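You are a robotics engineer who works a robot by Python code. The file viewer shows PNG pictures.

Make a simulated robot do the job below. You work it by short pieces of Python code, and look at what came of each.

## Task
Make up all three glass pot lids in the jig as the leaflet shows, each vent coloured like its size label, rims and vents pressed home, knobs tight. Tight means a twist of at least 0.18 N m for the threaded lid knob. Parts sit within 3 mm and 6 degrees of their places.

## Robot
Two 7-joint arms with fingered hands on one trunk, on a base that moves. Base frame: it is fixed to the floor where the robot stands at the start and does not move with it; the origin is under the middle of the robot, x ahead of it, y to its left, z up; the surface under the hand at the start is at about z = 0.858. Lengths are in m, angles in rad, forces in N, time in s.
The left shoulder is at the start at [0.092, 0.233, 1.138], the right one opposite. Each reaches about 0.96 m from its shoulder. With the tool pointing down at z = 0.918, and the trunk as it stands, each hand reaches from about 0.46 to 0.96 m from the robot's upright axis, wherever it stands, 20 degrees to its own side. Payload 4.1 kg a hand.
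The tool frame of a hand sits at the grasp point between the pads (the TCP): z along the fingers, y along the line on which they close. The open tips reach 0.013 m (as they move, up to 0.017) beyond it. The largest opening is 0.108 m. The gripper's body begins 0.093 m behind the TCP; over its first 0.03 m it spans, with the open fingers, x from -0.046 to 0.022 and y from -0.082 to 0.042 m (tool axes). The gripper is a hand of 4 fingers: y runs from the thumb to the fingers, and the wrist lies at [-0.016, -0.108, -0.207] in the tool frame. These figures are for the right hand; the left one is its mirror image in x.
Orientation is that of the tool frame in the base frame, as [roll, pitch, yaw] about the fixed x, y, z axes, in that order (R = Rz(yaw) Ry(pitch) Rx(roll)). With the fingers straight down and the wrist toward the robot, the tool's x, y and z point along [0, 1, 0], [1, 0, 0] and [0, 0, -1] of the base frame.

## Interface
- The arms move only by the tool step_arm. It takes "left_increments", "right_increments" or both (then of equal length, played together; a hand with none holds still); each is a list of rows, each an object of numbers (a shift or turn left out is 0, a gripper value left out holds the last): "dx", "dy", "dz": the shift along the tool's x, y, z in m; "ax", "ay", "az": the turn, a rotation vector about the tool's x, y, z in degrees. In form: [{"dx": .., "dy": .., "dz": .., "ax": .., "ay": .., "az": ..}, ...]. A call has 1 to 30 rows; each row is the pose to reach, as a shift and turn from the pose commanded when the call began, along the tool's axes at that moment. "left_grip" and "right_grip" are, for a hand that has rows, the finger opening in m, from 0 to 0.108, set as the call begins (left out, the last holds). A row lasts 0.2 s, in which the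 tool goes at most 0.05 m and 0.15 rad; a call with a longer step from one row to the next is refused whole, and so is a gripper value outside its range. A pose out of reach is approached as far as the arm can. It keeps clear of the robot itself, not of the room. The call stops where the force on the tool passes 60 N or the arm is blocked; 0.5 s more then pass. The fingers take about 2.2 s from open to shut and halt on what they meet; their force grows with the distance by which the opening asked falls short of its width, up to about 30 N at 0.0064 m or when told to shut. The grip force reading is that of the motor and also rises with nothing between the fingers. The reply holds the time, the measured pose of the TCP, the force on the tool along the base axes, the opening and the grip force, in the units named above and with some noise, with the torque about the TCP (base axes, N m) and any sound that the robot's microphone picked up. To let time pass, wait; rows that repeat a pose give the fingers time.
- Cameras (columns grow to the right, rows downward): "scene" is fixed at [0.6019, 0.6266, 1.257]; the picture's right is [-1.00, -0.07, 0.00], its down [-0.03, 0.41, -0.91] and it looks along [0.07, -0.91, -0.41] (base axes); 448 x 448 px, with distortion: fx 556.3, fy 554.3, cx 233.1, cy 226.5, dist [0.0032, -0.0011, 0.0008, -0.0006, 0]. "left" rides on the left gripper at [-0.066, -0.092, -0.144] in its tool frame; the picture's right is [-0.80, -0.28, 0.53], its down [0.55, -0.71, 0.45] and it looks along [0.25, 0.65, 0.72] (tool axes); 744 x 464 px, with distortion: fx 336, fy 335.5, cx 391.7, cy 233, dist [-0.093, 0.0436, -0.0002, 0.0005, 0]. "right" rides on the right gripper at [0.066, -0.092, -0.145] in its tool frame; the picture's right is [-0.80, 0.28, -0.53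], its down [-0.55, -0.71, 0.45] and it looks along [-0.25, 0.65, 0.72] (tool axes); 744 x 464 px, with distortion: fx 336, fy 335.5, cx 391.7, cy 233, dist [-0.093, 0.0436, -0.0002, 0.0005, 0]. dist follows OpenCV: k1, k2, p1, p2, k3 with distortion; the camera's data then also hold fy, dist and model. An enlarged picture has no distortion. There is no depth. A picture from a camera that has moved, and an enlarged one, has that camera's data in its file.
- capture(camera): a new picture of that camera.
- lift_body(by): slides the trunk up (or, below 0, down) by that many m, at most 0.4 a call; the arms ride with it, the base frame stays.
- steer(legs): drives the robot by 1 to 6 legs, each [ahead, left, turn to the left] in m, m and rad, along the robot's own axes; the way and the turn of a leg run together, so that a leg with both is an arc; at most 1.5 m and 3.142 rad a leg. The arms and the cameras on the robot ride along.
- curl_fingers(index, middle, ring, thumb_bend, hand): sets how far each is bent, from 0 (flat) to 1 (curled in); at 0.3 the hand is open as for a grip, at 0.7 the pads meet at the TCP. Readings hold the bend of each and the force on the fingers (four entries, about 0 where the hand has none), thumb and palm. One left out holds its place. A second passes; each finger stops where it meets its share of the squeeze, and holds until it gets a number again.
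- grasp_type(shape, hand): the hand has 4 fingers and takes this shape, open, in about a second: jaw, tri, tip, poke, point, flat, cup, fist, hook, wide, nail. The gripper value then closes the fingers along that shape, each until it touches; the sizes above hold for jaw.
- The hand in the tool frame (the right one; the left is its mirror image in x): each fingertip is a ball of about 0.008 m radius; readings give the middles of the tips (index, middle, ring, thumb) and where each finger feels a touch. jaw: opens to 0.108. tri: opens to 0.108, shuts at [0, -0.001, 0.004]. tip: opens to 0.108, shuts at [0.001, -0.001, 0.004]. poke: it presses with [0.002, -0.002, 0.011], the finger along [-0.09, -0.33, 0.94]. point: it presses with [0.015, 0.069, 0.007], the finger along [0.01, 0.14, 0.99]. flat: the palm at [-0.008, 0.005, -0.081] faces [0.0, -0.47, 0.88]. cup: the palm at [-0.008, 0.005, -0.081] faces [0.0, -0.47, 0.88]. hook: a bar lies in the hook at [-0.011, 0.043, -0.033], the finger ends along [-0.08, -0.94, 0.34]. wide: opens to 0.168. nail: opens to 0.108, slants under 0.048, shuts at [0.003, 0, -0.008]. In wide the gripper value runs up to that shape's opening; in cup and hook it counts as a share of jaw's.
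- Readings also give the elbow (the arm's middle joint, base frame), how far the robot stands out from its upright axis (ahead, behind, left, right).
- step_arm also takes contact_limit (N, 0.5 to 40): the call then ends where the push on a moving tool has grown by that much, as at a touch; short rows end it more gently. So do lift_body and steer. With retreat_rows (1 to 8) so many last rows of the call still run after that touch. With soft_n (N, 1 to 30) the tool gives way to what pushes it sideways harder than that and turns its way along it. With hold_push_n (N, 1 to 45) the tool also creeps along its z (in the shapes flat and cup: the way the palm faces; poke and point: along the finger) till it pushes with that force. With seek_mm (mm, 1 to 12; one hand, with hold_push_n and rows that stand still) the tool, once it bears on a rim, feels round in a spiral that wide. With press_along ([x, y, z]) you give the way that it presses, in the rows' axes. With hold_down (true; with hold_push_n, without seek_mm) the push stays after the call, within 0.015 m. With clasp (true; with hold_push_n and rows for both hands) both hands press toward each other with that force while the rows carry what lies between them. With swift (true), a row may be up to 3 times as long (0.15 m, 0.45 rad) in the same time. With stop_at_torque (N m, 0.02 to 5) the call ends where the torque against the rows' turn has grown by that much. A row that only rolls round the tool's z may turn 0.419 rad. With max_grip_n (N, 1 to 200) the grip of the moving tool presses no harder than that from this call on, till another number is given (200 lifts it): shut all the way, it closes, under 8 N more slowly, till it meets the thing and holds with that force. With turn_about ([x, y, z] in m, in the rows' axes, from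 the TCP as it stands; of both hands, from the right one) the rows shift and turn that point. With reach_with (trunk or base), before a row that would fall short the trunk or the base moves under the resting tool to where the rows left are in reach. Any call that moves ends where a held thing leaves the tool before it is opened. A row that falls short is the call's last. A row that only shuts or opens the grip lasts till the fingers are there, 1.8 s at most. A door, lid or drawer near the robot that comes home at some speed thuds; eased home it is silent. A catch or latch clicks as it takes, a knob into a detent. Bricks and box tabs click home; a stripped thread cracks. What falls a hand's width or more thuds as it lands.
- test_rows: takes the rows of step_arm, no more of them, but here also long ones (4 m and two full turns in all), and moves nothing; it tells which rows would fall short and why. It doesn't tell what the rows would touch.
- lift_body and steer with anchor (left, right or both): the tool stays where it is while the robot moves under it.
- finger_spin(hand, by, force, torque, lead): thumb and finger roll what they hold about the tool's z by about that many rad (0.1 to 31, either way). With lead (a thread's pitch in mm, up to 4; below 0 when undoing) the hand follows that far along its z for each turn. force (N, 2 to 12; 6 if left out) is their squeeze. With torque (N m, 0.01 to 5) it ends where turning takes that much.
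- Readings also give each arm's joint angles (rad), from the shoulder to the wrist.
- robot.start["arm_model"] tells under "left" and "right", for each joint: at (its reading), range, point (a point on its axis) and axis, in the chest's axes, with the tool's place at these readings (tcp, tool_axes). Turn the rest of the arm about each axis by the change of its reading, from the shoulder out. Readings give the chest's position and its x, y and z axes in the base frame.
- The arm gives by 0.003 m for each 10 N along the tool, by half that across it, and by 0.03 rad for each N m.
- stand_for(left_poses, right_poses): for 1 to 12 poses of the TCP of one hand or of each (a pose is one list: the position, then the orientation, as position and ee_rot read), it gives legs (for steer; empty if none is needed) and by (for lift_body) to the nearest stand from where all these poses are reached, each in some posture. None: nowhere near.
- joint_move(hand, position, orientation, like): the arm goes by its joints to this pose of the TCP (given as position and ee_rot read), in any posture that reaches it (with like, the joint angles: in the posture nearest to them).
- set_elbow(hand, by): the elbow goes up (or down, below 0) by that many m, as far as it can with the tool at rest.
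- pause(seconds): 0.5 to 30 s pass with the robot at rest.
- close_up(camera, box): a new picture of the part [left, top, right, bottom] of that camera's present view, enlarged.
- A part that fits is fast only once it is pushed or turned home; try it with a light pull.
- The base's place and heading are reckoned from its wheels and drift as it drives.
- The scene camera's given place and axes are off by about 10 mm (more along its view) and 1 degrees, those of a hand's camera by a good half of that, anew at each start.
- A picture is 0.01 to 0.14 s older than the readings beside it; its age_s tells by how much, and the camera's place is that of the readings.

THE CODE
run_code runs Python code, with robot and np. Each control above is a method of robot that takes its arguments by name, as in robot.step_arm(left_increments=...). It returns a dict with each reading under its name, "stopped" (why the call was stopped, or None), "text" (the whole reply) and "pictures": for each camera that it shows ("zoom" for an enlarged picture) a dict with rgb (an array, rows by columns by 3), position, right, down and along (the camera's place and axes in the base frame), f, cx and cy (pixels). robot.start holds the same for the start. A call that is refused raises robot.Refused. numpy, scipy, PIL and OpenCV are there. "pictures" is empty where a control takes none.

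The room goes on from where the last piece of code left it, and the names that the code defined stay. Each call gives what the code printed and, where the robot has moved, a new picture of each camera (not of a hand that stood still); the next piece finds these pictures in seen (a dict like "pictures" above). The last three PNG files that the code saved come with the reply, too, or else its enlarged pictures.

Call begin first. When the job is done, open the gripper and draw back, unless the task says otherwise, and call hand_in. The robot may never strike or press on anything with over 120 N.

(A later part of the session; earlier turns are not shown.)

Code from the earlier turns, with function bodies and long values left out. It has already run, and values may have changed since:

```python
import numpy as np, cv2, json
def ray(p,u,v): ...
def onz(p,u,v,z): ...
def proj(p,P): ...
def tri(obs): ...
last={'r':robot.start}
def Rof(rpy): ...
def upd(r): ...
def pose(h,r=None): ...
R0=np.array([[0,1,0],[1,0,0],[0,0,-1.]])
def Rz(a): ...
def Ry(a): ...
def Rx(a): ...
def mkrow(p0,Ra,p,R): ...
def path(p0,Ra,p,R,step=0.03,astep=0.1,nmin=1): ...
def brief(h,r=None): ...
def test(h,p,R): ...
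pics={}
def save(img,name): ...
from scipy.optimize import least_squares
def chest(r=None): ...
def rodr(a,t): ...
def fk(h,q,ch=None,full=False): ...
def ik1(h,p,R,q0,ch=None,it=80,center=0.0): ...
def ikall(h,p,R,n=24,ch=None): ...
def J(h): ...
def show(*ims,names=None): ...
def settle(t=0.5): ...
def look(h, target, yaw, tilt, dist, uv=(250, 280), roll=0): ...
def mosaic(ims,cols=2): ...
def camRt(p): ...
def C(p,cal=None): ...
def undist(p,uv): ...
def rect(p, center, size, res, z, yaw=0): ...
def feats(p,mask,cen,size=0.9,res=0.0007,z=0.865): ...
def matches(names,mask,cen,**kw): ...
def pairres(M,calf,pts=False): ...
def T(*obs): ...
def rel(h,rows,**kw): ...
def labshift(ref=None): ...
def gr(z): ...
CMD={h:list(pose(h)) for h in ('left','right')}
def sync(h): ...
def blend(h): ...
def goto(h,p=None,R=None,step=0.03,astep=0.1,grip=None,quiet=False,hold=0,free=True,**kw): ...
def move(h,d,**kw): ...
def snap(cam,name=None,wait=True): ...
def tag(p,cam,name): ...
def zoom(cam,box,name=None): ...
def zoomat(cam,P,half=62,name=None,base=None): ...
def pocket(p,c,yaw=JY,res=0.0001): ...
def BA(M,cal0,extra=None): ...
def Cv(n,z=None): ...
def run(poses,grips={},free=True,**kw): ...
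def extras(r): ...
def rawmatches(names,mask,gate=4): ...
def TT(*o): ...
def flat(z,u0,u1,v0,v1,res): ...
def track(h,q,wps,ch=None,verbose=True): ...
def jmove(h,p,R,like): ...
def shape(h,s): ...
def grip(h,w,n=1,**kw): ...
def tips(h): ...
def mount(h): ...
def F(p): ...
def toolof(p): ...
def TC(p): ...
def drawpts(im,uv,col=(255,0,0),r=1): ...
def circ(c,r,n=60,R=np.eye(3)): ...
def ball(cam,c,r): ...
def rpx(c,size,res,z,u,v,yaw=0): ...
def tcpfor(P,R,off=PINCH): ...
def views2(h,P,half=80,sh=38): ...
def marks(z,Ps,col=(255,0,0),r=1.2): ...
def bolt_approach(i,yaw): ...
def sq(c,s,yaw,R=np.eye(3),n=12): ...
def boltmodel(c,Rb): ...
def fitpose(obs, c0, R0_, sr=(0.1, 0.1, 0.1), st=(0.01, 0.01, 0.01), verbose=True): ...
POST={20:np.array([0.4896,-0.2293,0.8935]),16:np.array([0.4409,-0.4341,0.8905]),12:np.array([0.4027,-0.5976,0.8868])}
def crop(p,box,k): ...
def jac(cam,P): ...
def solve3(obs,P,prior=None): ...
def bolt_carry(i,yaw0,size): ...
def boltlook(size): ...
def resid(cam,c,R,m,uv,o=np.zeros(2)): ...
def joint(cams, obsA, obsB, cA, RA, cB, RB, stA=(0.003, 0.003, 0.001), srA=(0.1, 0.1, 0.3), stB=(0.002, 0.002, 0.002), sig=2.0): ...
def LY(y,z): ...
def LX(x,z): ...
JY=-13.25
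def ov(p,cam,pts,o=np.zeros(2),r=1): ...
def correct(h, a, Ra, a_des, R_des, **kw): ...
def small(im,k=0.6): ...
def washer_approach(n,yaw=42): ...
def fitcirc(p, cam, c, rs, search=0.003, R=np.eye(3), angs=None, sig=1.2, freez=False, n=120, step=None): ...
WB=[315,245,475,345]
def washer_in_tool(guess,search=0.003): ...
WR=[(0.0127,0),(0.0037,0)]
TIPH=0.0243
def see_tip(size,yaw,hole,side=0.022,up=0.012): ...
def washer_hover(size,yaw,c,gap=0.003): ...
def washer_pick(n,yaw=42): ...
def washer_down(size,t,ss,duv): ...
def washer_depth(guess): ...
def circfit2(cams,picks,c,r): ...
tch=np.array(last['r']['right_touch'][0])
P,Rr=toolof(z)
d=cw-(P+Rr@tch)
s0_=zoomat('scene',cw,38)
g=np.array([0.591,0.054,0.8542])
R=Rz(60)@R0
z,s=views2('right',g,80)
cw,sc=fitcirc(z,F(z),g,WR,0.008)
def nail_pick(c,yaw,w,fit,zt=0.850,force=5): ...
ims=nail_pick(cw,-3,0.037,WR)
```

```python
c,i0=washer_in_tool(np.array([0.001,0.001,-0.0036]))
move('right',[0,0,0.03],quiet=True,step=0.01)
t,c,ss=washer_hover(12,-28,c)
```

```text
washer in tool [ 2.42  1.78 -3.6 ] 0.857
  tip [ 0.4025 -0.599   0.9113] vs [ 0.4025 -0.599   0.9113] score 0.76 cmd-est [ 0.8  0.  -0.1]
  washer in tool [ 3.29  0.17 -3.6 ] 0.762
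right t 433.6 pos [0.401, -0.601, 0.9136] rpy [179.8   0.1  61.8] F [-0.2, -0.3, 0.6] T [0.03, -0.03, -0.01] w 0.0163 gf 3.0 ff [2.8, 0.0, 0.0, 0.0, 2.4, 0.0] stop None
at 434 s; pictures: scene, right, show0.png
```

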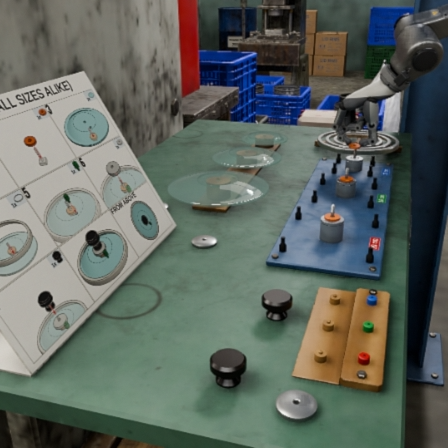

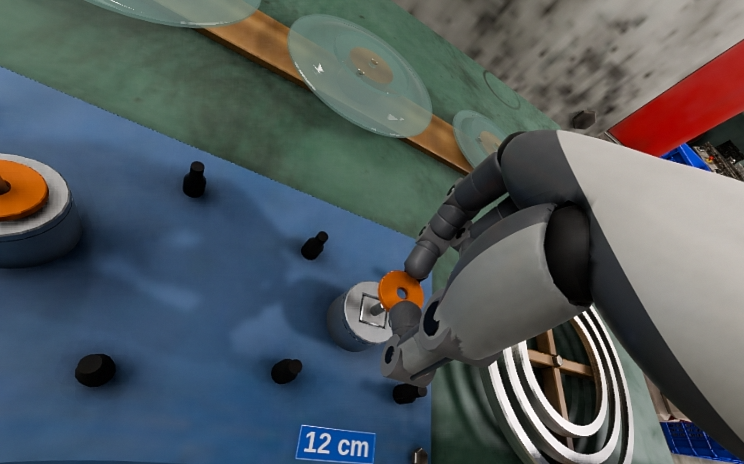

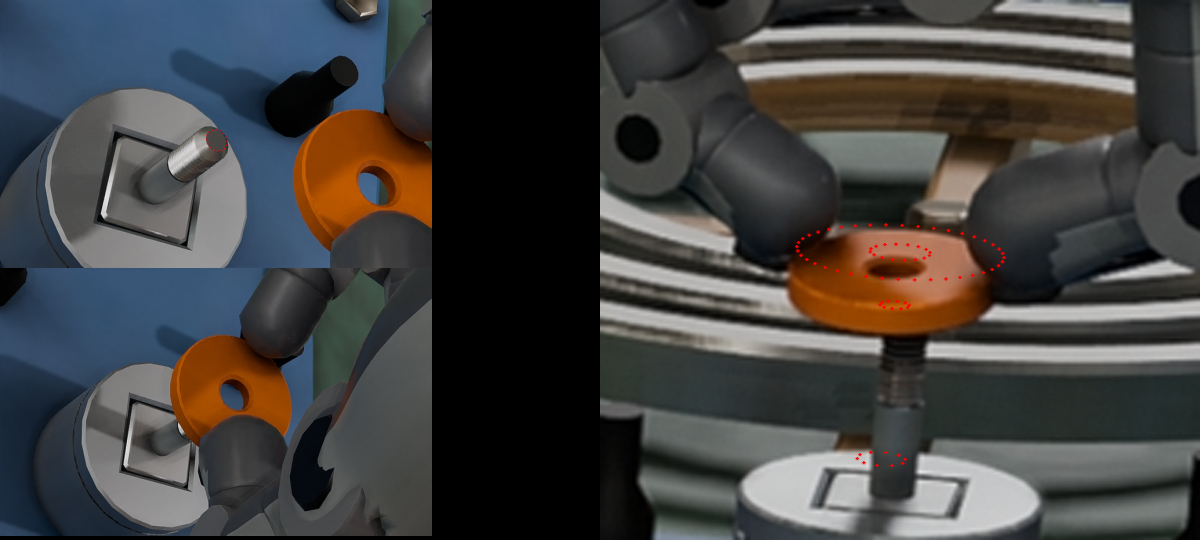

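```python
move('right',[0,0,0.003],quiet=True);settle()
z=zoom('right',[330,255,454,332]);zz=crop(z,(180,20,600,440),2)
s=zoomat('scene',t,38);ss=crop(s,(154,144,294,304),5)
show(mosaic([zz,ss]))
```

```text
at 435 s; pictures: scene, right, show0.png
```

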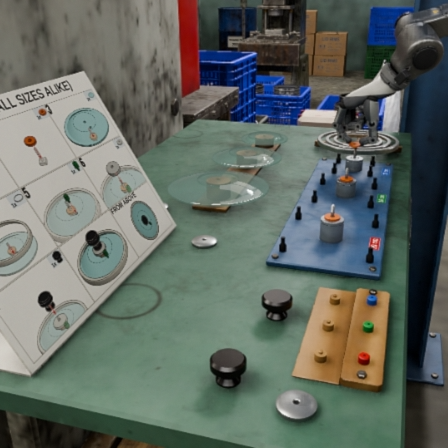

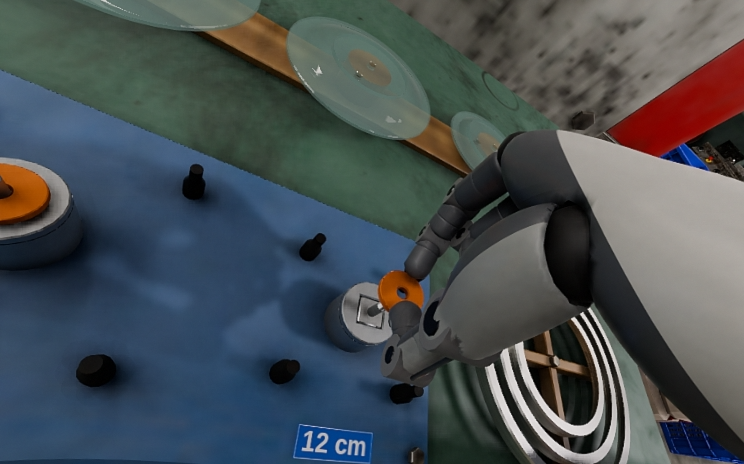

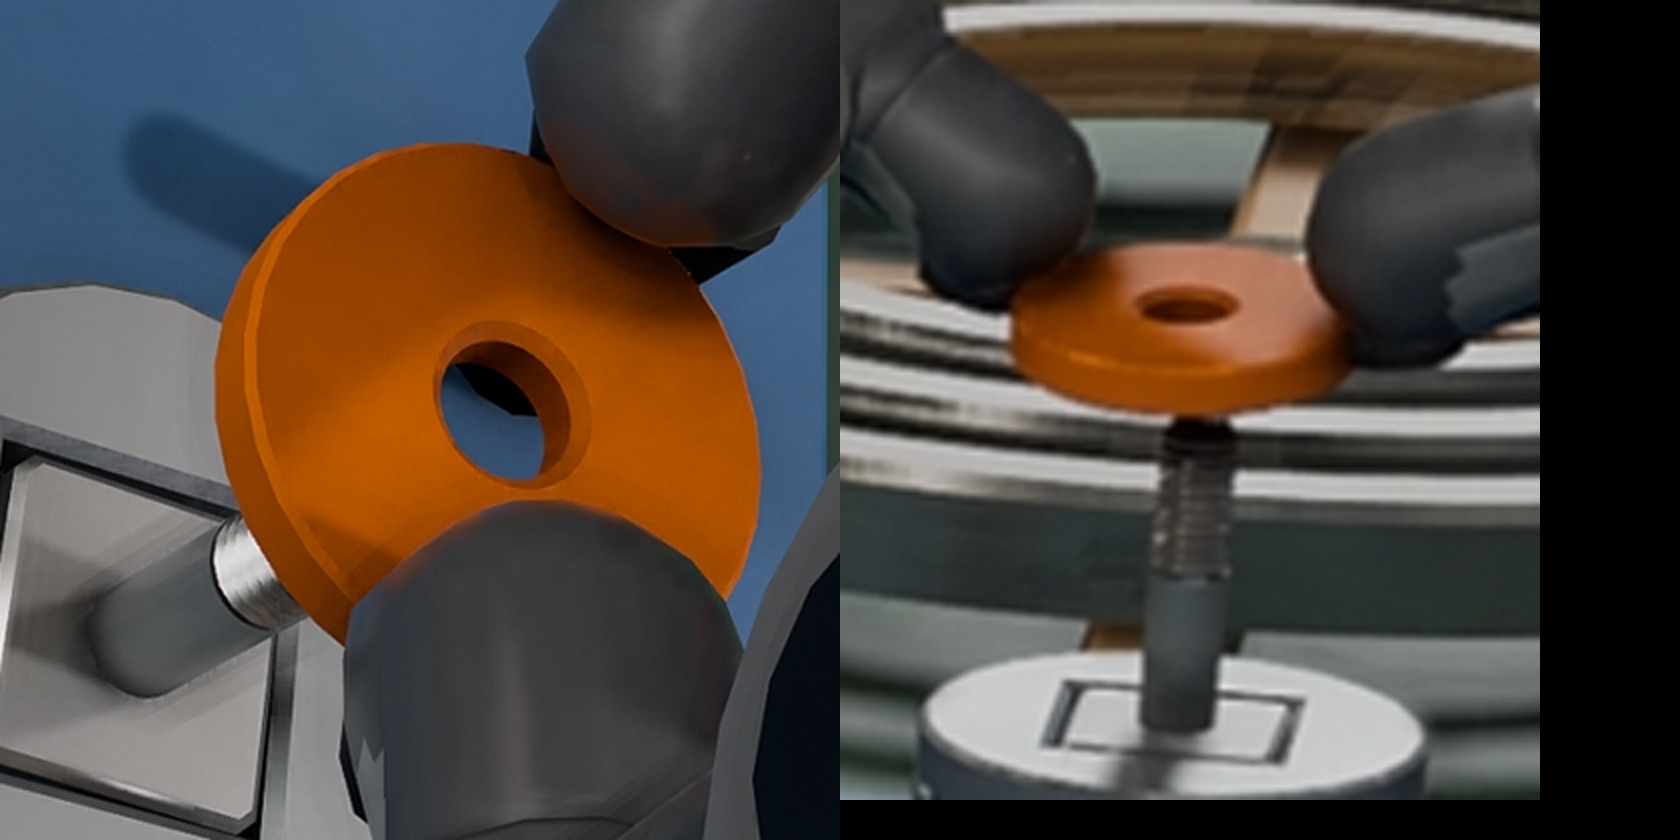

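```python
_resid=resid
def resid(cam,c,R,m,uv,o=np.zeros(2)):
    if isinstance(m,tuple) and isinstance(m[0],str):
        Q=proj(cam,circ(c+R[:,2]*m[2],m[1],90,R))+o;k=np.argmin(np.linalg.norm(Q-uv,axis=1))
        d=Q[(k+1)%90]-Q[k-1];d/=np.linalg.norm(d);return [d[0]*(uv[1]-Q[k][1])-d[1]*(uv[0]-Q[k][0])]
    return _resid(cam,c,R,m,uv,o)
AXIS=([0,0,0],[0,0,0.02])
P,Rr=toolof(zz);cams=[F(zz),F(ss)];last['Pm']=P
obsA=[(0,('c',.00378,0),q) for q in ((490,320),(432,385),(525,489),(590,420),(565,352),(460,455))]+[(0,('c',.0125,0),q) for q in ((262,310),(272,440),(350,590),(300,215))]+[(0,('c',.013,-.0005),q) for q in ((445,143),(700,287),(760,480),(735,590))]+[(0,('c',.013,-.0035),q) for q in ((216,390),(250,540),(300,620))]
obsA+=[(1,[0,0,0],(349,304)),(1,('c',.0127,0),(350,241)),(1,('c',.0127,0),(350,368)),(1,('c',.013,-.0037),(350,416))]
obsB=[(0,AXIS,(243,590)),(0,[0,0,0],(140,642)),(1,[0,0,0],(338,720)),(1,AXIS,(358,450))]
a,Ra,b,o=joint(cams,obsA,obsB,P+Rr@c,np.eye(3),t-[0,0,TIPH]-(CMD['right'][0]-P),np.eye(3),srA=(0.2,0.2,0.01),stA=(0.002,0.002,0.002),stB=(0.0007,0.0007,0.001))
print('hole bottom - tip',(a-Ra[:,2]*0.004-b-[0,0,TIPH])*1000)
correct('right',a,Ra,b+[0,0,TIPH+0.006],np.eye(3),step=0.002,astep=0.03)
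settle();z=zoom('right',[330,255,454,332]);s=zoomat('scene',t,38)
show(mosaic([z,crop(s,(154,144,294,304),3)]))
```

```text
A shift [ 1.26 -1.37 -1.56] rot [-6.1  1.7  0. ] B shift [-0.55 -0.06  0.53] offs [[0.0, 0.0], [7.0, 1.0]] 
  res [ 7.  5.  0.  2.  6.  0. -1. -6.  1.  5. -2. -1. -1.  0. -4. -0.  5. -1. -0.  1.  1.  0.  4.  1.  1. -1.  0. -3.]
hole bottom - tip [ 1.5404 -1.6189  3.8035]
right t 436.3 pos [0.4003, -0.6004, 0.9154] rpy [-178.8   -6.1   61.9] F [-0.1, -0.2, 0.0] T [-0.01, -0.01, 0.01] w 0.0164 gf 3.0 ff [2.6, 0.0, 0.0, 0.0, 2.6, 0.0] stop None
at 437 s; pictures: scene, right, show0.png
```

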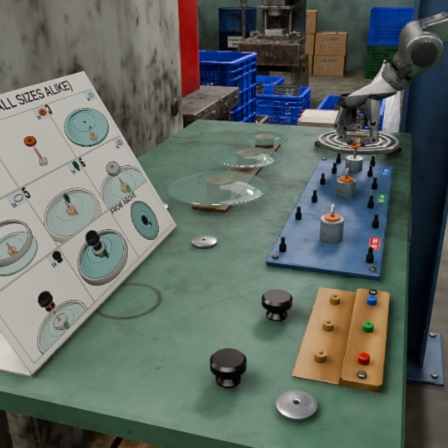

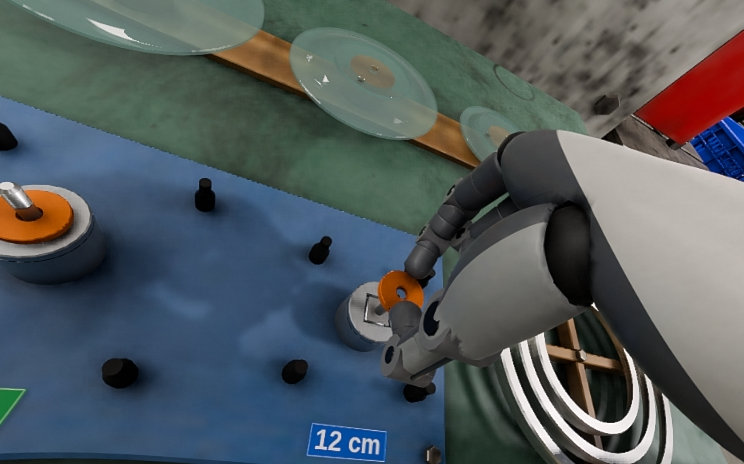

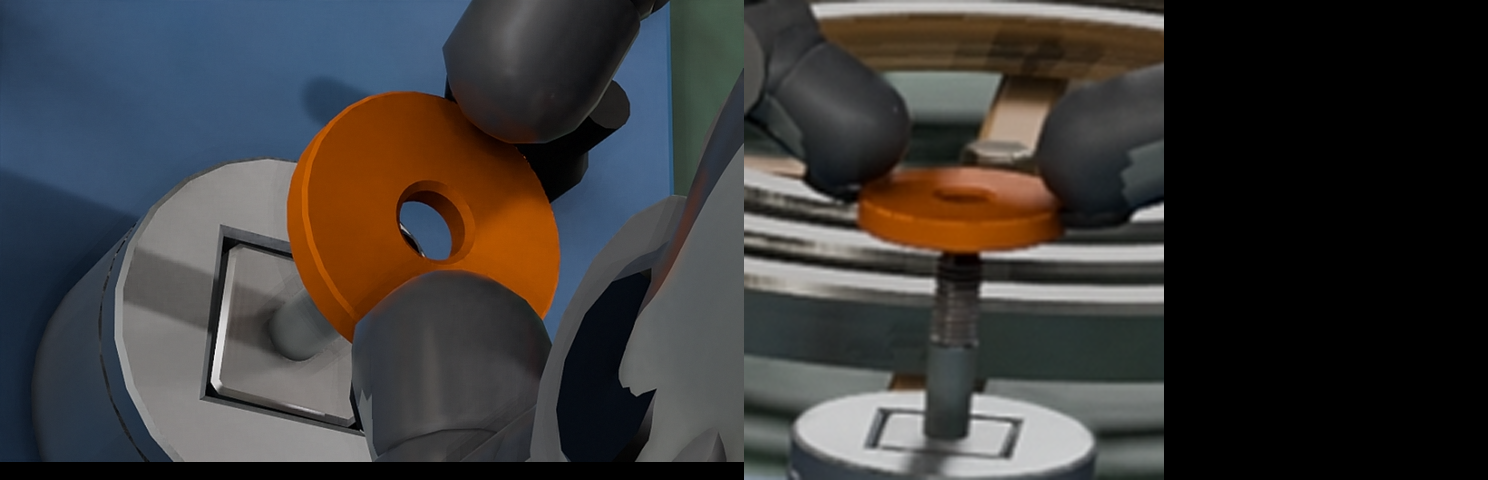

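```python
z_before=CMD['right'][0][2]
move('right',[0,0,-0.005],step=0.0007,free=False);i1=zoom('right',[330,255,454,332])
print(last['r']['stopped'])
if not last['r']['stopped']: move('right',[0,0,-0.006],step=0.001,free=False)
show(mosaic([i1,zoom('right',[330,255,454,332])]))
```

```text
right t 438.6 pos [0.4003, -0.6007, 0.9108] rpy [-178.8   -6.1   61.8] F [-0.2, 0.6, -0.2] T [0.01, 0.01, -0.01] w 0.016 gf 2.8 ff [2.9, 0.1, 0.0, 0.0, 3.0, 0.0] stop None
None
right t 440.3 pos [0.3995, -0.6011, 0.9044] rpy [-178.8   -6.1   61.8] F [0.1, 0.5, 0.3] T [0.02, 0.02, -0.03] w 0.0155 gf 3.2 ff [2.6, 0.0, 0.0, 0.1, 2.8, 0.1] stop None
at 440 s; pictures: scene, right, show0.png
```

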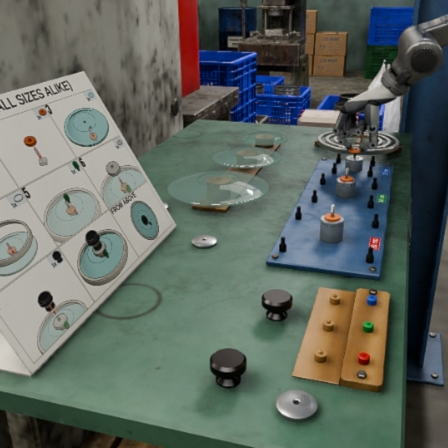

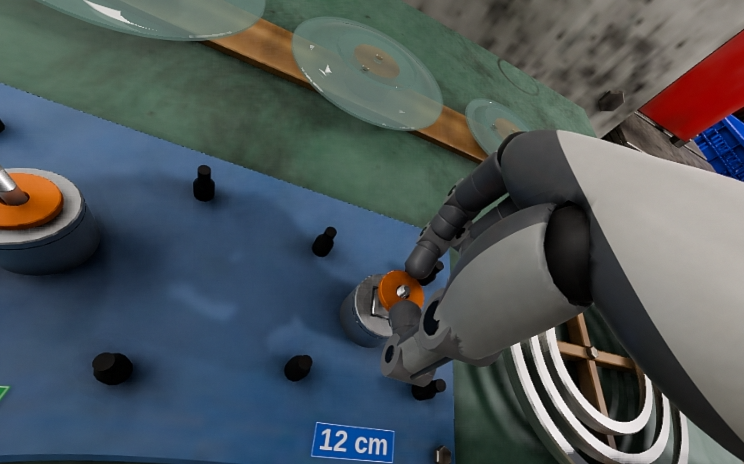

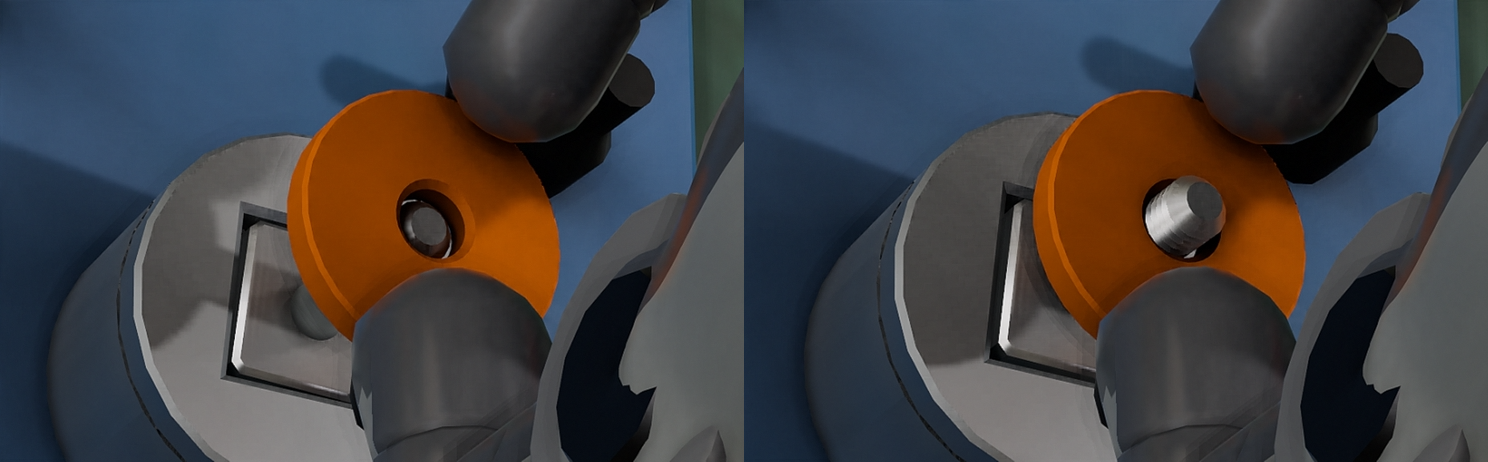

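```python
move('right',[0,0,-0.0125],step=0.001,free=False,contact_limit=2)
grip('right',0.036,n=3);move('right',[0,0,0.03],step=0.008,quiet=True);move('right',[0,0,0.06],quiet=True)
s1=zoomat('scene',POST[12]+[0,0.08,0.0],38)
goto('right',[0.60,-0.05,1.0],Rz(0)@R0,quiet=True)
shape('right','wide');settle();ims=[]
for w in (0.168,0.158,0.135,0.118):
    grip('right',w,n=3);settle();print(w,last['r']['right_gripper_width'],last['r']['right_bend'],(tips('right')*1000).round(1).tolist())
    if w in (0.168,0.118): ims.append(zoomat('scene',[0.60,-0.05,1.03],100))
gz=[zoomat('scene',P,h) for P,h in (([0.69,-0.42,0.885],58),([0.63,-0.7,0.88],40))]
show(mosaic(ims+[s1],3),mosaic([crop(g,(0,100,448,348),2) for g in gz],2))
```

```text
right t 443.3 pos [0.3997, -0.6003, 0.8917] rpy [-178.8   -6.1   61.8] F [0.3, 0.6, -0.7] T [0.01, -0.02, 0.0] w 0.0155 gf 3.3 ff [2.9, 0.1, 0.1, 0.0, 2.7, 0.0] stop None
0.168 0.1681 [0.12, 0.14, 0.1, 0.0] [[9.0, 91.1, -18.6], [-10.0, 91.1, -18.9], [-27.7, 91.8, -22.9], [-11.1, -90.5, -16.4]]
0.158 0.1587 [0.16, 0.17, 0.14, 0.0] [[9.2, 86.3, -14.2], [-10.7, 86.8, -14.4], [-28.1, 86.8, -17.0], [-9.9, -87.1, -14.3]]
0.135 0.1354 [0.24, 0.23, 0.22, 0.0] [[8.7, 73.9, -3.5], [-9.5, 75.2, -3.9], [-26.1, 75.9, -8.1], [-8.9, -74.7, -5.2]]
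0.118 0.1199 [0.29, 0.28, 0.27, 0.37] [[8.2, 66.0, 1.0], [-10.1, 67.4, 3.4], [-27.4, 66.9, -3.2], [-8.5, -65.5, -0.7]]
at 461 s; pictures: scene, right, show0.png, show1.png
```

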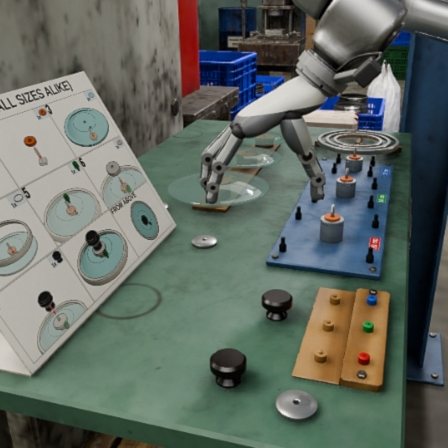

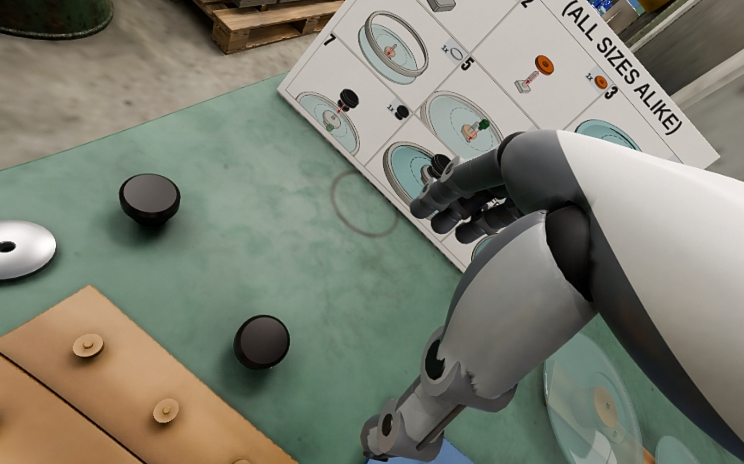

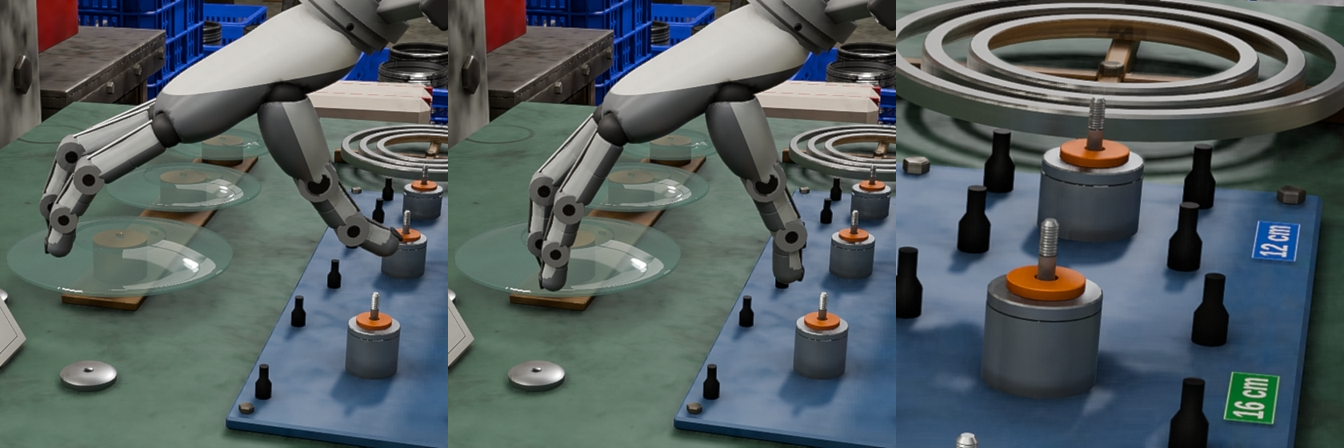

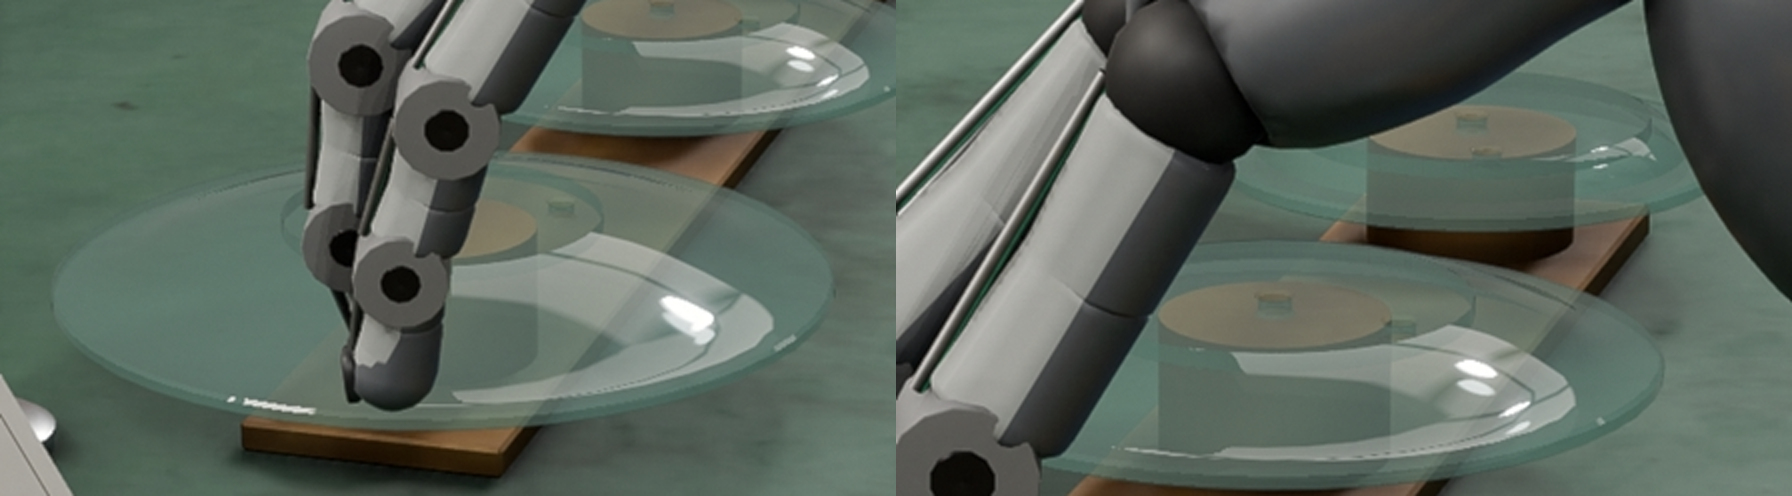

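```python
s0=C(pics['s0']);print('blue foot',[onz(s0,*uv,0.0) for uv in ((443,385),(408,382),(440,335),(412,365),(430,362))])
shape('right','jaw')
goto('right',[0.50,-0.30,1.12],Rz(-20)@R0,quiet=True)
goto('right',[0.36,-0.62,1.12],Rz(-75)@R0);print(J('right'));a1=snap('right','fl1')
p,R=np.array([0.25,-0.68,1.15]),Rz(-115)@R0
print(test('right',p,R));goto('right',p,R);print(J('right'));a2=snap('right','fl2')
print(last['r']['stands out'])
show(mosaic([a1,a2]),mosaic([rect(C(a),[0.0,-0.7],2.0,0.003,0.0,0)[0] for a in (a1,a2)]))
```

```text
blue foot [array([-0.011 , -0.9199,  0.    ]), array([ 0.1027, -0.929 ,  0.    ]), array([-0.0814, -1.2114,  0.    ]), array([ 0.068 , -1.0218,  0.    ]), array([ 0.0001, -1.0423,  0.    ])]
right t 467.9 pos [0.3604, -0.6205, 1.1189] rpy [179.9  -0.2  15.2] F [0.1, 0.6, 0.0] T [0.01, -0.01, -0.06] w 0.1038 gf 0.1 ff [0.0, 0.0, 0.1, 0.1, 0.1, 0.0] stop None
[ 1.613  2.19  -1.236  1.904 -1.794  1.759 -1.869]
every row is in reach
right fingertips at the last pose, as now bent (base frame): [[0.231, -0.738, 1.147], [0.214, -0.731, 1.147], [0.199, -0.724, 1.151], [0.269, -0.621, 1.149]]
right t 470.2 pos [0.2498, -0.68, 1.1513] rpy [-179.7   -0.1  -24.7] F [0.5, 0.7, 0.0] T [-0.02, -0.02, 0.03] w 0.1038 gf 0.1 ff [0.0, 0.0, 0.0, 0.0, 0.0, 0.0] stop None
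[ 1.148  2.361 -0.953  1.742 -1.698  1.934 -1.517]
[0.483, 0.289, 0.678, 0.755]
at 471 s; pictures: scene, right, show0.png, show1.png
```

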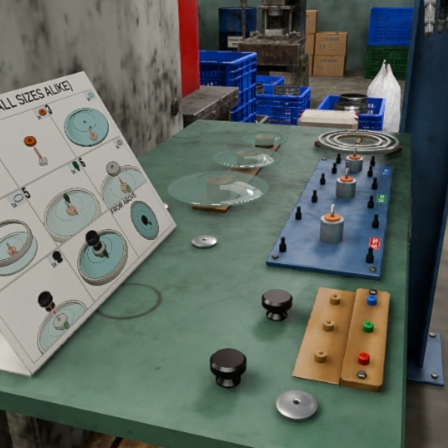

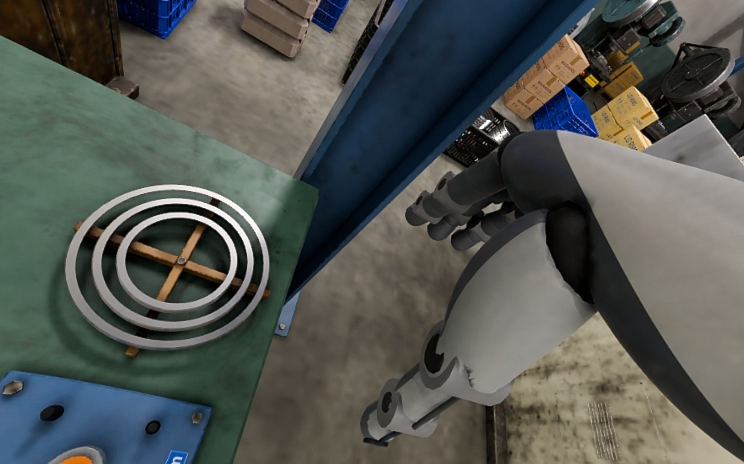

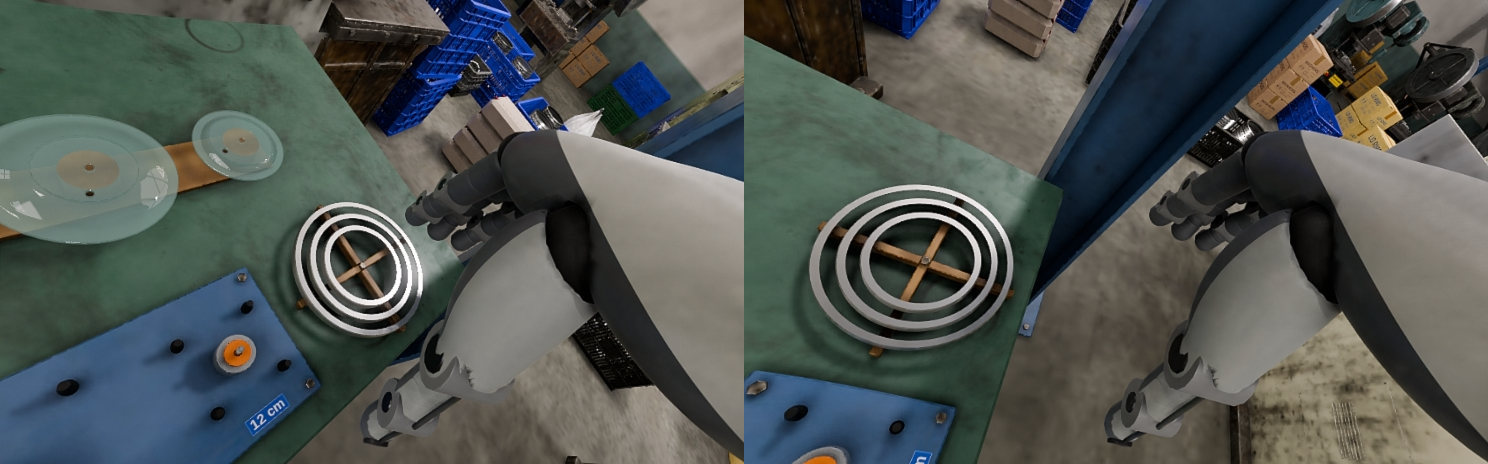

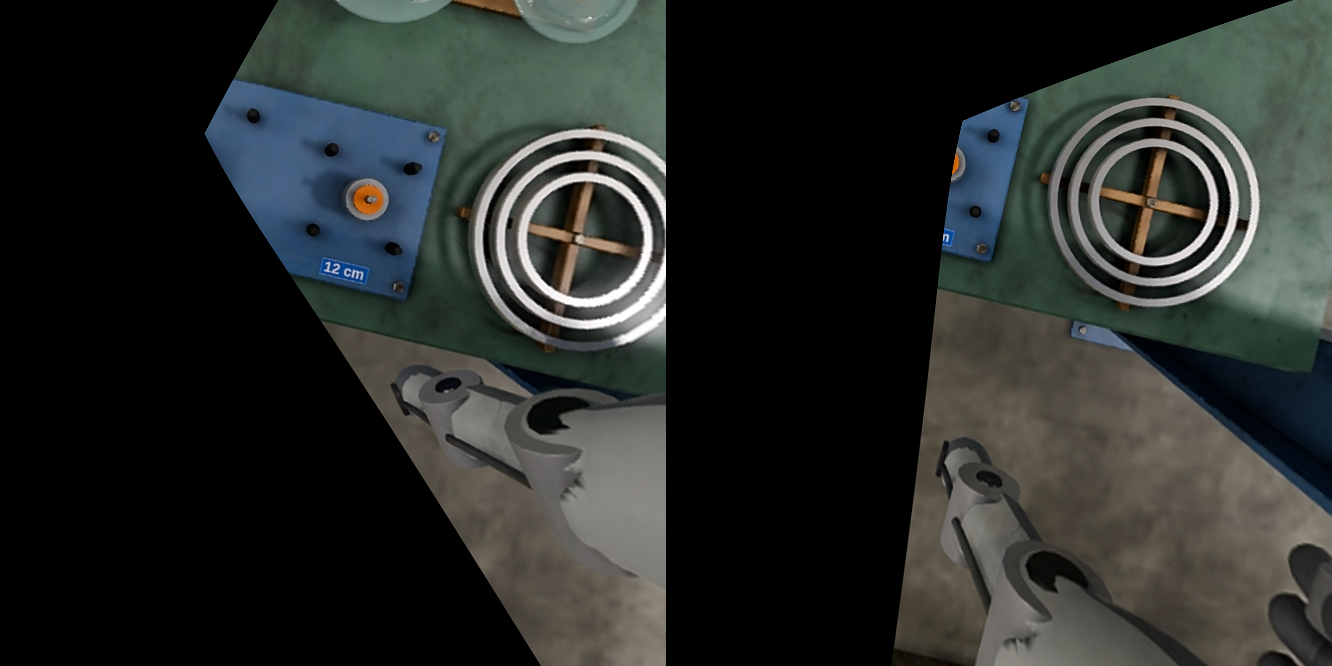

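```python
p,R=np.array([0.15,-0.66,1.17]),Rz(-140)@R0@Rx(20)
print(test('right',p,R));goto('right',p,R);print(J('right'));a3=snap('right','fl3')
p,R=np.array([0.05,-0.66,1.17]),Rz(-165)@R0@Rx(20)
print(test('right',p,R));goto('right',p,R);print(J('right'));a4=snap('right','fl4')
def gridov(a,z=0):
    im=a['rgb'].copy();c=C(a)
    for x in np.arange(-0.8,0.5,0.1):
        for y in np.arange(-1.5,0.1,0.1):
            P=np.array([x,y,z]);d=P-c['position']
            if d@c['along']/np.linalg.norm(d)<0.6: continue
            u,v=proj(c,P);drawpts(im,[(u,v)],r=1.5)
            if round(x*10)%2==0 and round(y*10)%2==0: cv2.putText(im,'%.1f,%.1f'%(x,y),(int(u)+2,int(v)-3),0,0.35,(255,255,0),1,cv2.LINE_AA)
    return im
show(mosaic([gridov(a3),gridov(a4)]))
```

```text
right hand would fall short: row 2 (row 2: joint 2, 6 at its end (1 is at the shoulder); short by 0.013 m and 0.07 rad; another posture of the arm reaches the last pose; with reach_with the robot looks for a place from which the rows are in reach)
right fingertips at the last pose, as now bent (base frame): [[0.112, -0.702, 1.144], [0.1, -0.688, 1.144], [0.088, -0.676, 1.147], [0.19, -0.617, 1.187]]
  ! ['right hand out of reach, approached as far as the arm can: row 6 (row 6: joint 2, 6 at its end (1 is at the shoulder); short by 0.012 m and 0.052 rad)']
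right t 472.4 pos [0.161, -0.6649, 1.1663] rpy [-162.    -0.4  -47.4] F [0.3, -1.3, -0.7] T [0.01, 0.03, 0.01] w 0.1038 gf 0.0 ff [0.1, 0.0, 0.0, 0.0, 0.0, 0.0] stop None
[ 1.248  2.56  -1.1    1.635 -1.424  2.005 -1.356]
right hand would fall short: row 1, 2 (row 1: joint 2, 6 at its end (1 is at the shoulder); short by 0.055 m and 0.244 rad; another posture of the arm reaches the last pose; with reach_with the robot looks for a place from which the rows are in reach)
right fingertips at the last pose, as now bent (base frame): [[-0.001, -0.68, 1.146], [-0.007, -0.663, 1.145], [-0.013, -0.647, 1.149], [0.105, -0.636, 1.189]]
  ! ['right hand out of reach, approached as far as the arm can: row 1 (row 1: joint 2, 6 at its end (1 is at the shoulder); short by 0.022 m and 0.087 rad)']
right t 473.4 pos [0.1612, -0.6655, 1.1672] rpy [-162.1   -0.3  -47.8] F [-0.3, -0.2, 0.8] T [-0.01, 0.0, 0.02] w 0.1038 gf 0.0 ff [0.1, 0.0, 0.0, 0.0, 0.0, 0.0] stop None
[ 1.244  2.562 -1.1    1.634 -1.424  2.009 -1.353]
at 474 s; pictures: scene, right, show0.png
```

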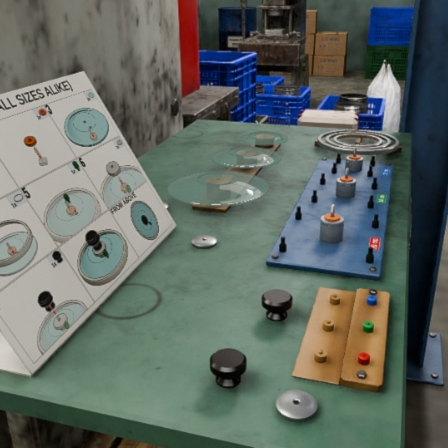

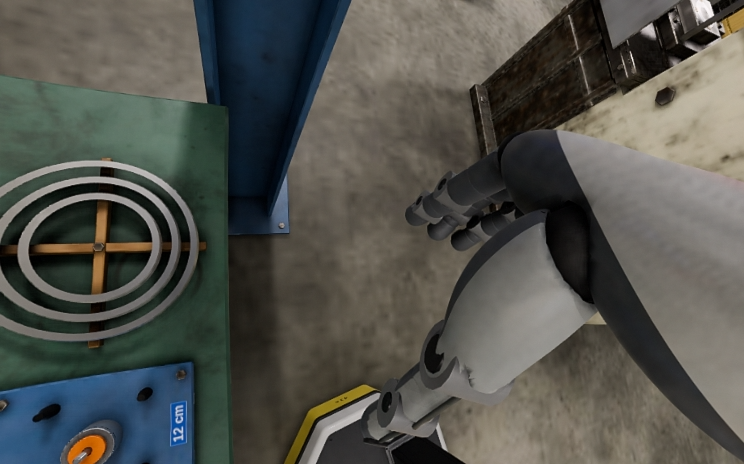

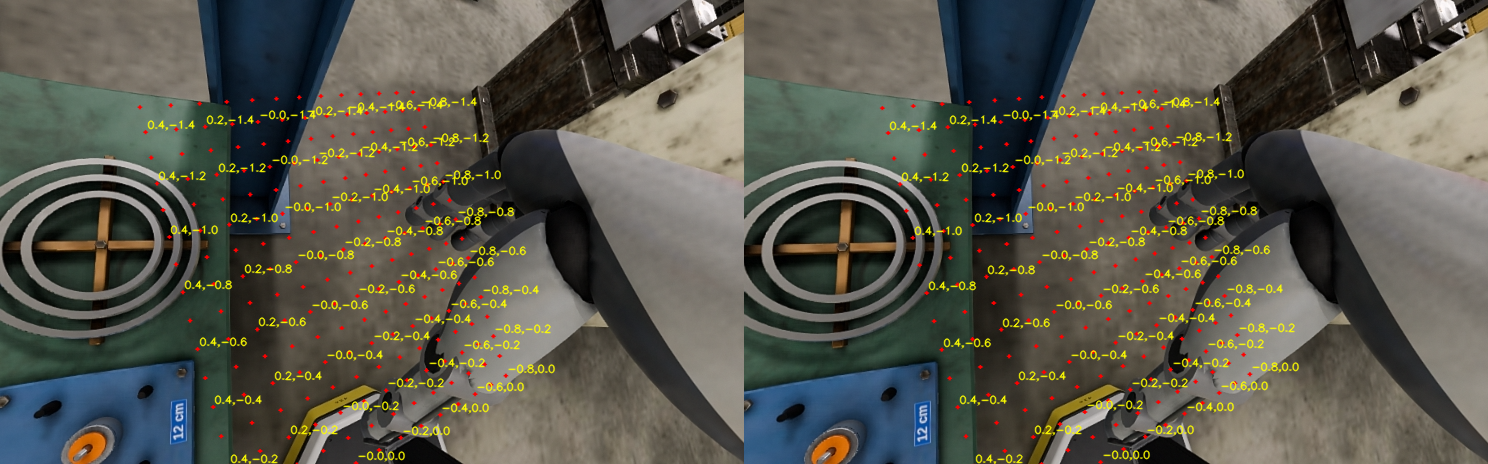

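```python
goto('right',[0.36,-0.62,1.12],Rz(-70)@R0,quiet=True)
goto('right',[0.56,-0.22,1.05],Rz(-10)@R0);print(J('right'))
shape('right','tip');shape('left','tip');settle()
TP={'left':[],'right':[]}
for w in (0.07,0.06,0.066,0.06,0.054,0.06):
    run({h:[tuple(CMD[h])]*3 for h in TP},{h:w for h in TP},max_grip_n=200);settle()
    if w==0.06:
        for h in TP: TP[h].append(tips(h))
for h in TP: print(h,(np.mean(TP[h],0)*1000).round(1).tolist(),(np.std(TP[h],0)*1000).round(1)[[0,3]].tolist())
JO=np.array([0.4414,-0.4339,0]);RJ=Rz(JY)
def jw(u,v,z=0): return JO+RJ@[u,v,z]
def wj(P): return RJ.T@(np.array(P)-JO)
print('column',[wj(onz(C(a3),*uv,0)) for uv in ((289,234),(272,212))],[wj(onz(C(a3),*uv,0.85)) for uv in ((229,107),(0,75))])
print(wj(tri([(C(a3),100,247),(C(a2),181,260),(C(a1),363,265),(Cv('c1'),309,342)])[0]))
show(zoomat('scene',CMD['right'][0]+[0,0,0.03],75))
```

```text
right t 480.6 pos [0.5593, -0.2181, 1.0519] rpy [179.9  -0.2  79.8] F [0.7, -0.4, 0.1] T [-0.02, -0.04, -0.05] w 0.1038 gf 0.0 ff [0.0, 0.1, 0.1, 0.0, 0.1, 0.1] stop None
[ 1.403  1.237 -0.852  2.021 -1.883  1.665 -1.932]
left [[-0.5, 37.2, 4.1], [10.1, -3.5, -51.0], [26.4, -7.5, -59.6], [3.8, -37.9, 2.8]] [[0.4, 0.5, 0.5], [0.3, 0.2, 0.5]]
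right [[0.0, 37.8, 4.3], [-9.2, -3.4, -50.9], [-26.9, -8.4, -60.0], [-4.0, -38.0, 3.6]] [[0.5, 0.6, 0.5], [0.4, 0.1, 0.2]]
column [array([-0.3244, -0.5677,  0.    ]), array([-0.2618, -0.656 ,  0.    ])] [array([-0.1238, -0.5781,  0.85  ]), array([ 0.1118, -0.5772,  0.85  ])]
[ 0.0086 -0.3721  0.8725]
at 494 s; pictures: scene, right, left, show0.png
```

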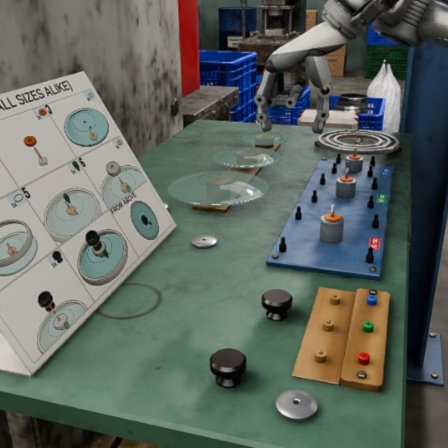

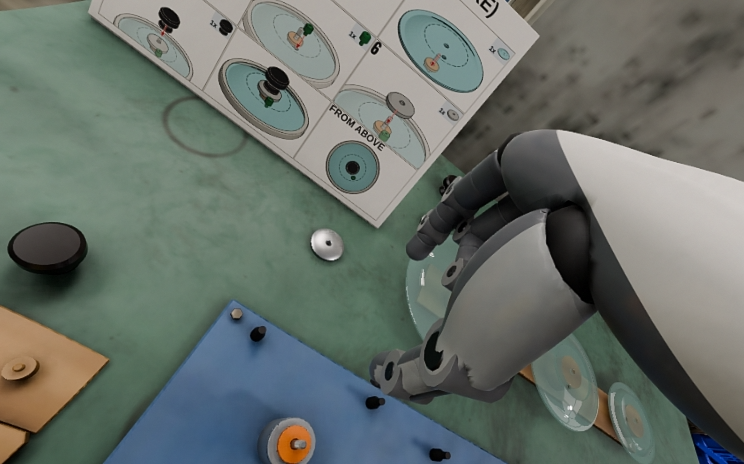

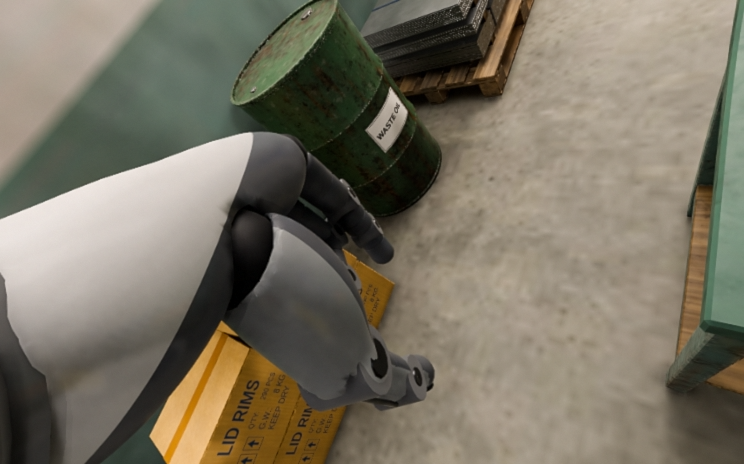

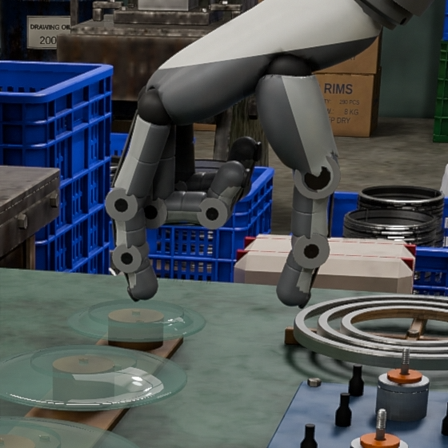

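```python
SG={'right':1,'left':-1}
BALLS={'right':np.array([[0,0.0376,0.0042],[-0.0039,-0.038,0.0033]]),'left':np.array([[0,0.0376,0.0042],[0.0039,-0.038,0.0033]])};BR=np.array([0.007,0.0085])
def cradle_local(h,Rd,roll=20,pitch=0):
    # hand pose in a frame at the disc centre (x = facing, z up), ball centres at z=0
    s=SG[h]
    def mk(x): return Rz(x[3])@R0@Ry(s*roll)@Rx(x[4]),x[:3]
    def f(x):
        R,p=mk(x);B=p+BALLS[h]@R.T
        return np.r_[np.hypot(B[:,0],B[:,1])-Rd-BR,B[:,2],B[0,0]/(Rd+BR[0])*Rd+B[1,0]/(Rd+BR[1])*Rd]*1e3
    x=least_squares(f,[0,-s*Rd,0,0,0]).x;R,p=mk(x);return p,R
def cradle(h,c,Rd,phi,roll=20,out=0):
    p,R=cradle_local(h,Rd,roll);return np.array(c)+Rz(phi)@(p+[0,-SG[h]*out,0]),Rz(phi)@R
print(cradle_local('right',0.1),cradle_local('left',0.1))
G={20:np.array([0.6904,-0.4203,0.879]),16:np.array([0.643,-0.6235,0.879]),12:np.array([0.605,-0.790,0.879])};RIMC=jw(0.0086,-0.3721,0.87)
print({k:wj(v) for k,v in G.items()},{k:wj(v) for k,v in POST.items()})
QA={'right':np.array([1.6,1.0,-1.4,1.9,-1.9,1.3,-1.8]),'left':np.array([1.8,1.0,-1.5,1.8,-1.7,1.2,-2.0])}
def chest_at(u,v,hd,z=1.115): 
    return jw(u,v,z),Rz(JY+hd)
def coldist(pts):
    Q=np.array([wj(p) for p in pts]);Q=np.vstack([Q[i]+(Q[i+1]-Q[i])*t for i in range(len(Q)-1) for t in np.linspace(0,1,6)])
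    du=np.maximum(0,np.maximum(-0.28-Q[:,0],Q[:,0]+0.02));dv=np.maximum(0,Q[:,1]+0.61);return np.hypot(du,dv).min()
def evalstand(u,v,hd,tasks,verbose=False):
    ch=chest_at(u,v,hd);out=[]
    for name,c,Rd,phi in tasks:
        row=[]
        for h in ('right','left'):
            p,R=cradle(h,c,Rd,JY+phi);q,er,m=ik1(h,p,R,QA[h],ch,it=50,center=0.25)
            pts=fk(h,q,ch,True)[2];row+=[m if er<1e-3 else -er,coldist(list(pts)+[p])]
            if verbose: print(name,h,q.round(2),round(er,3),round(m,2),'elbow',wj(pts[3]).round(2),'wrist',wj(pts[5]).round(2))
        out.append((name,round(row[0],2),round(row[2],2),round(row[1],2)))
    return out
import functools
cradle_local=functools.lru_cache(None)(cradle_local)
tasks=[('g20',G[20],0.1,0),('p20',POST[20],0.1,0),('g16',G[16],0.08,-15),('p16',POST[16],0.08,0),('rim',RIMC,0.102,-40),('p12',POST[12],0.062,-10)]
for u,v,hd in ((-0.56,0.1,0),(-0.56,0.0,0),(-0.56,0.1,-15),(-0.52,0.05,-12),(-0.6,0.0,-10)):
    print((u,v,hd),[(n,float(a),float(b),float(c)) for n,a,b,c in evalstand(u,v,hd,tasks)])
```

```text
(array([-0.    , -0.1003,  0.0042]), array([[ 0.0341,  0.9994,  0.0055],
       [ 0.9391, -0.0339,  0.342 ],
       [ 0.342 , -0.0065, -0.9397]])) (array([-0.    ,  0.1003,  0.0042]), array([[-0.0341,  0.9994,  0.0055],
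       [ 0.9391,  0.0339, -0.342 ],
       [-0.342 , -0.0065, -0.9397]]))
{20: array([0.2393, 0.0703, 0.879 ]), 16: array([ 0.2397, -0.1383,  0.879 ]), 12: array([ 0.2409, -0.3091,  0.879 ])} {20: array([0.    , 0.2107, 0.895 ]), 16: array([-0.    ,  0.    ,  0.8911]), 12: array([-0.    , -0.1697,  0.887 ])}
(-0.56, 0.1, 0) [('g20', 0.64, 0.77, 0.3), ('p20', 0.52, 0.45, 0.32), ('g16', 0.73, 0.09, 0.21), ('p16', 0.43, 0.55, 0.16), ('rim', 0.63, -0.05, 0.12), ('p12', 0.48, 0.74, 0.14)]
(-0.56, 0.0, 0) [('g20', 0.83, 0.54, 0.27), ('p20', 0.7, 0.56, 0.33), ('g16', 1.03, 0.24, 0.15), ('p16', 0.44, 0.44, 0.13), ('rim', 0.38, 0.29, 0.06), ('p12', 0.36, 0.75, 0.04)]
(-0.56, 0.1, -15) [('g20', 0.34, 0.97, 0.35), ('p20', 0.76, 0.29, 0.33), ('g16', 0.53, 0.61, 0.23), ('p16', 0.65, 0.32, 0.18), ('rim', 0.75, 0.48, 0.11), ('p12', 0.66, 0.72, 0.14)]
(-0.52, 0.05, -12) [('g20', 0.72, 0.98, 0.29), ('p20', 0.66, 0.25, 0.33), ('g16', 0.91, 0.76, 0.18), ('p16', 0.46, 0.18, 0.14), ('rim', 0.49, 0.72, 0.08), ('p12', 0.43, 0.56, 0.08)]
(-0.6, 0.0, -10) [('g20', 0.31, 0.49, 0.36), ('p20', 0.75, 0.59, 0.34), ('g16', 0.71, 0.23, 0.21), ('p16', 0.73, 0.43, 0.16), ('rim', 0.59, 0.31, 0.06), ('p12', 0.64, 0.73, 0.08)]
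at 494 s; pictures: none, as the robot has not moved
```

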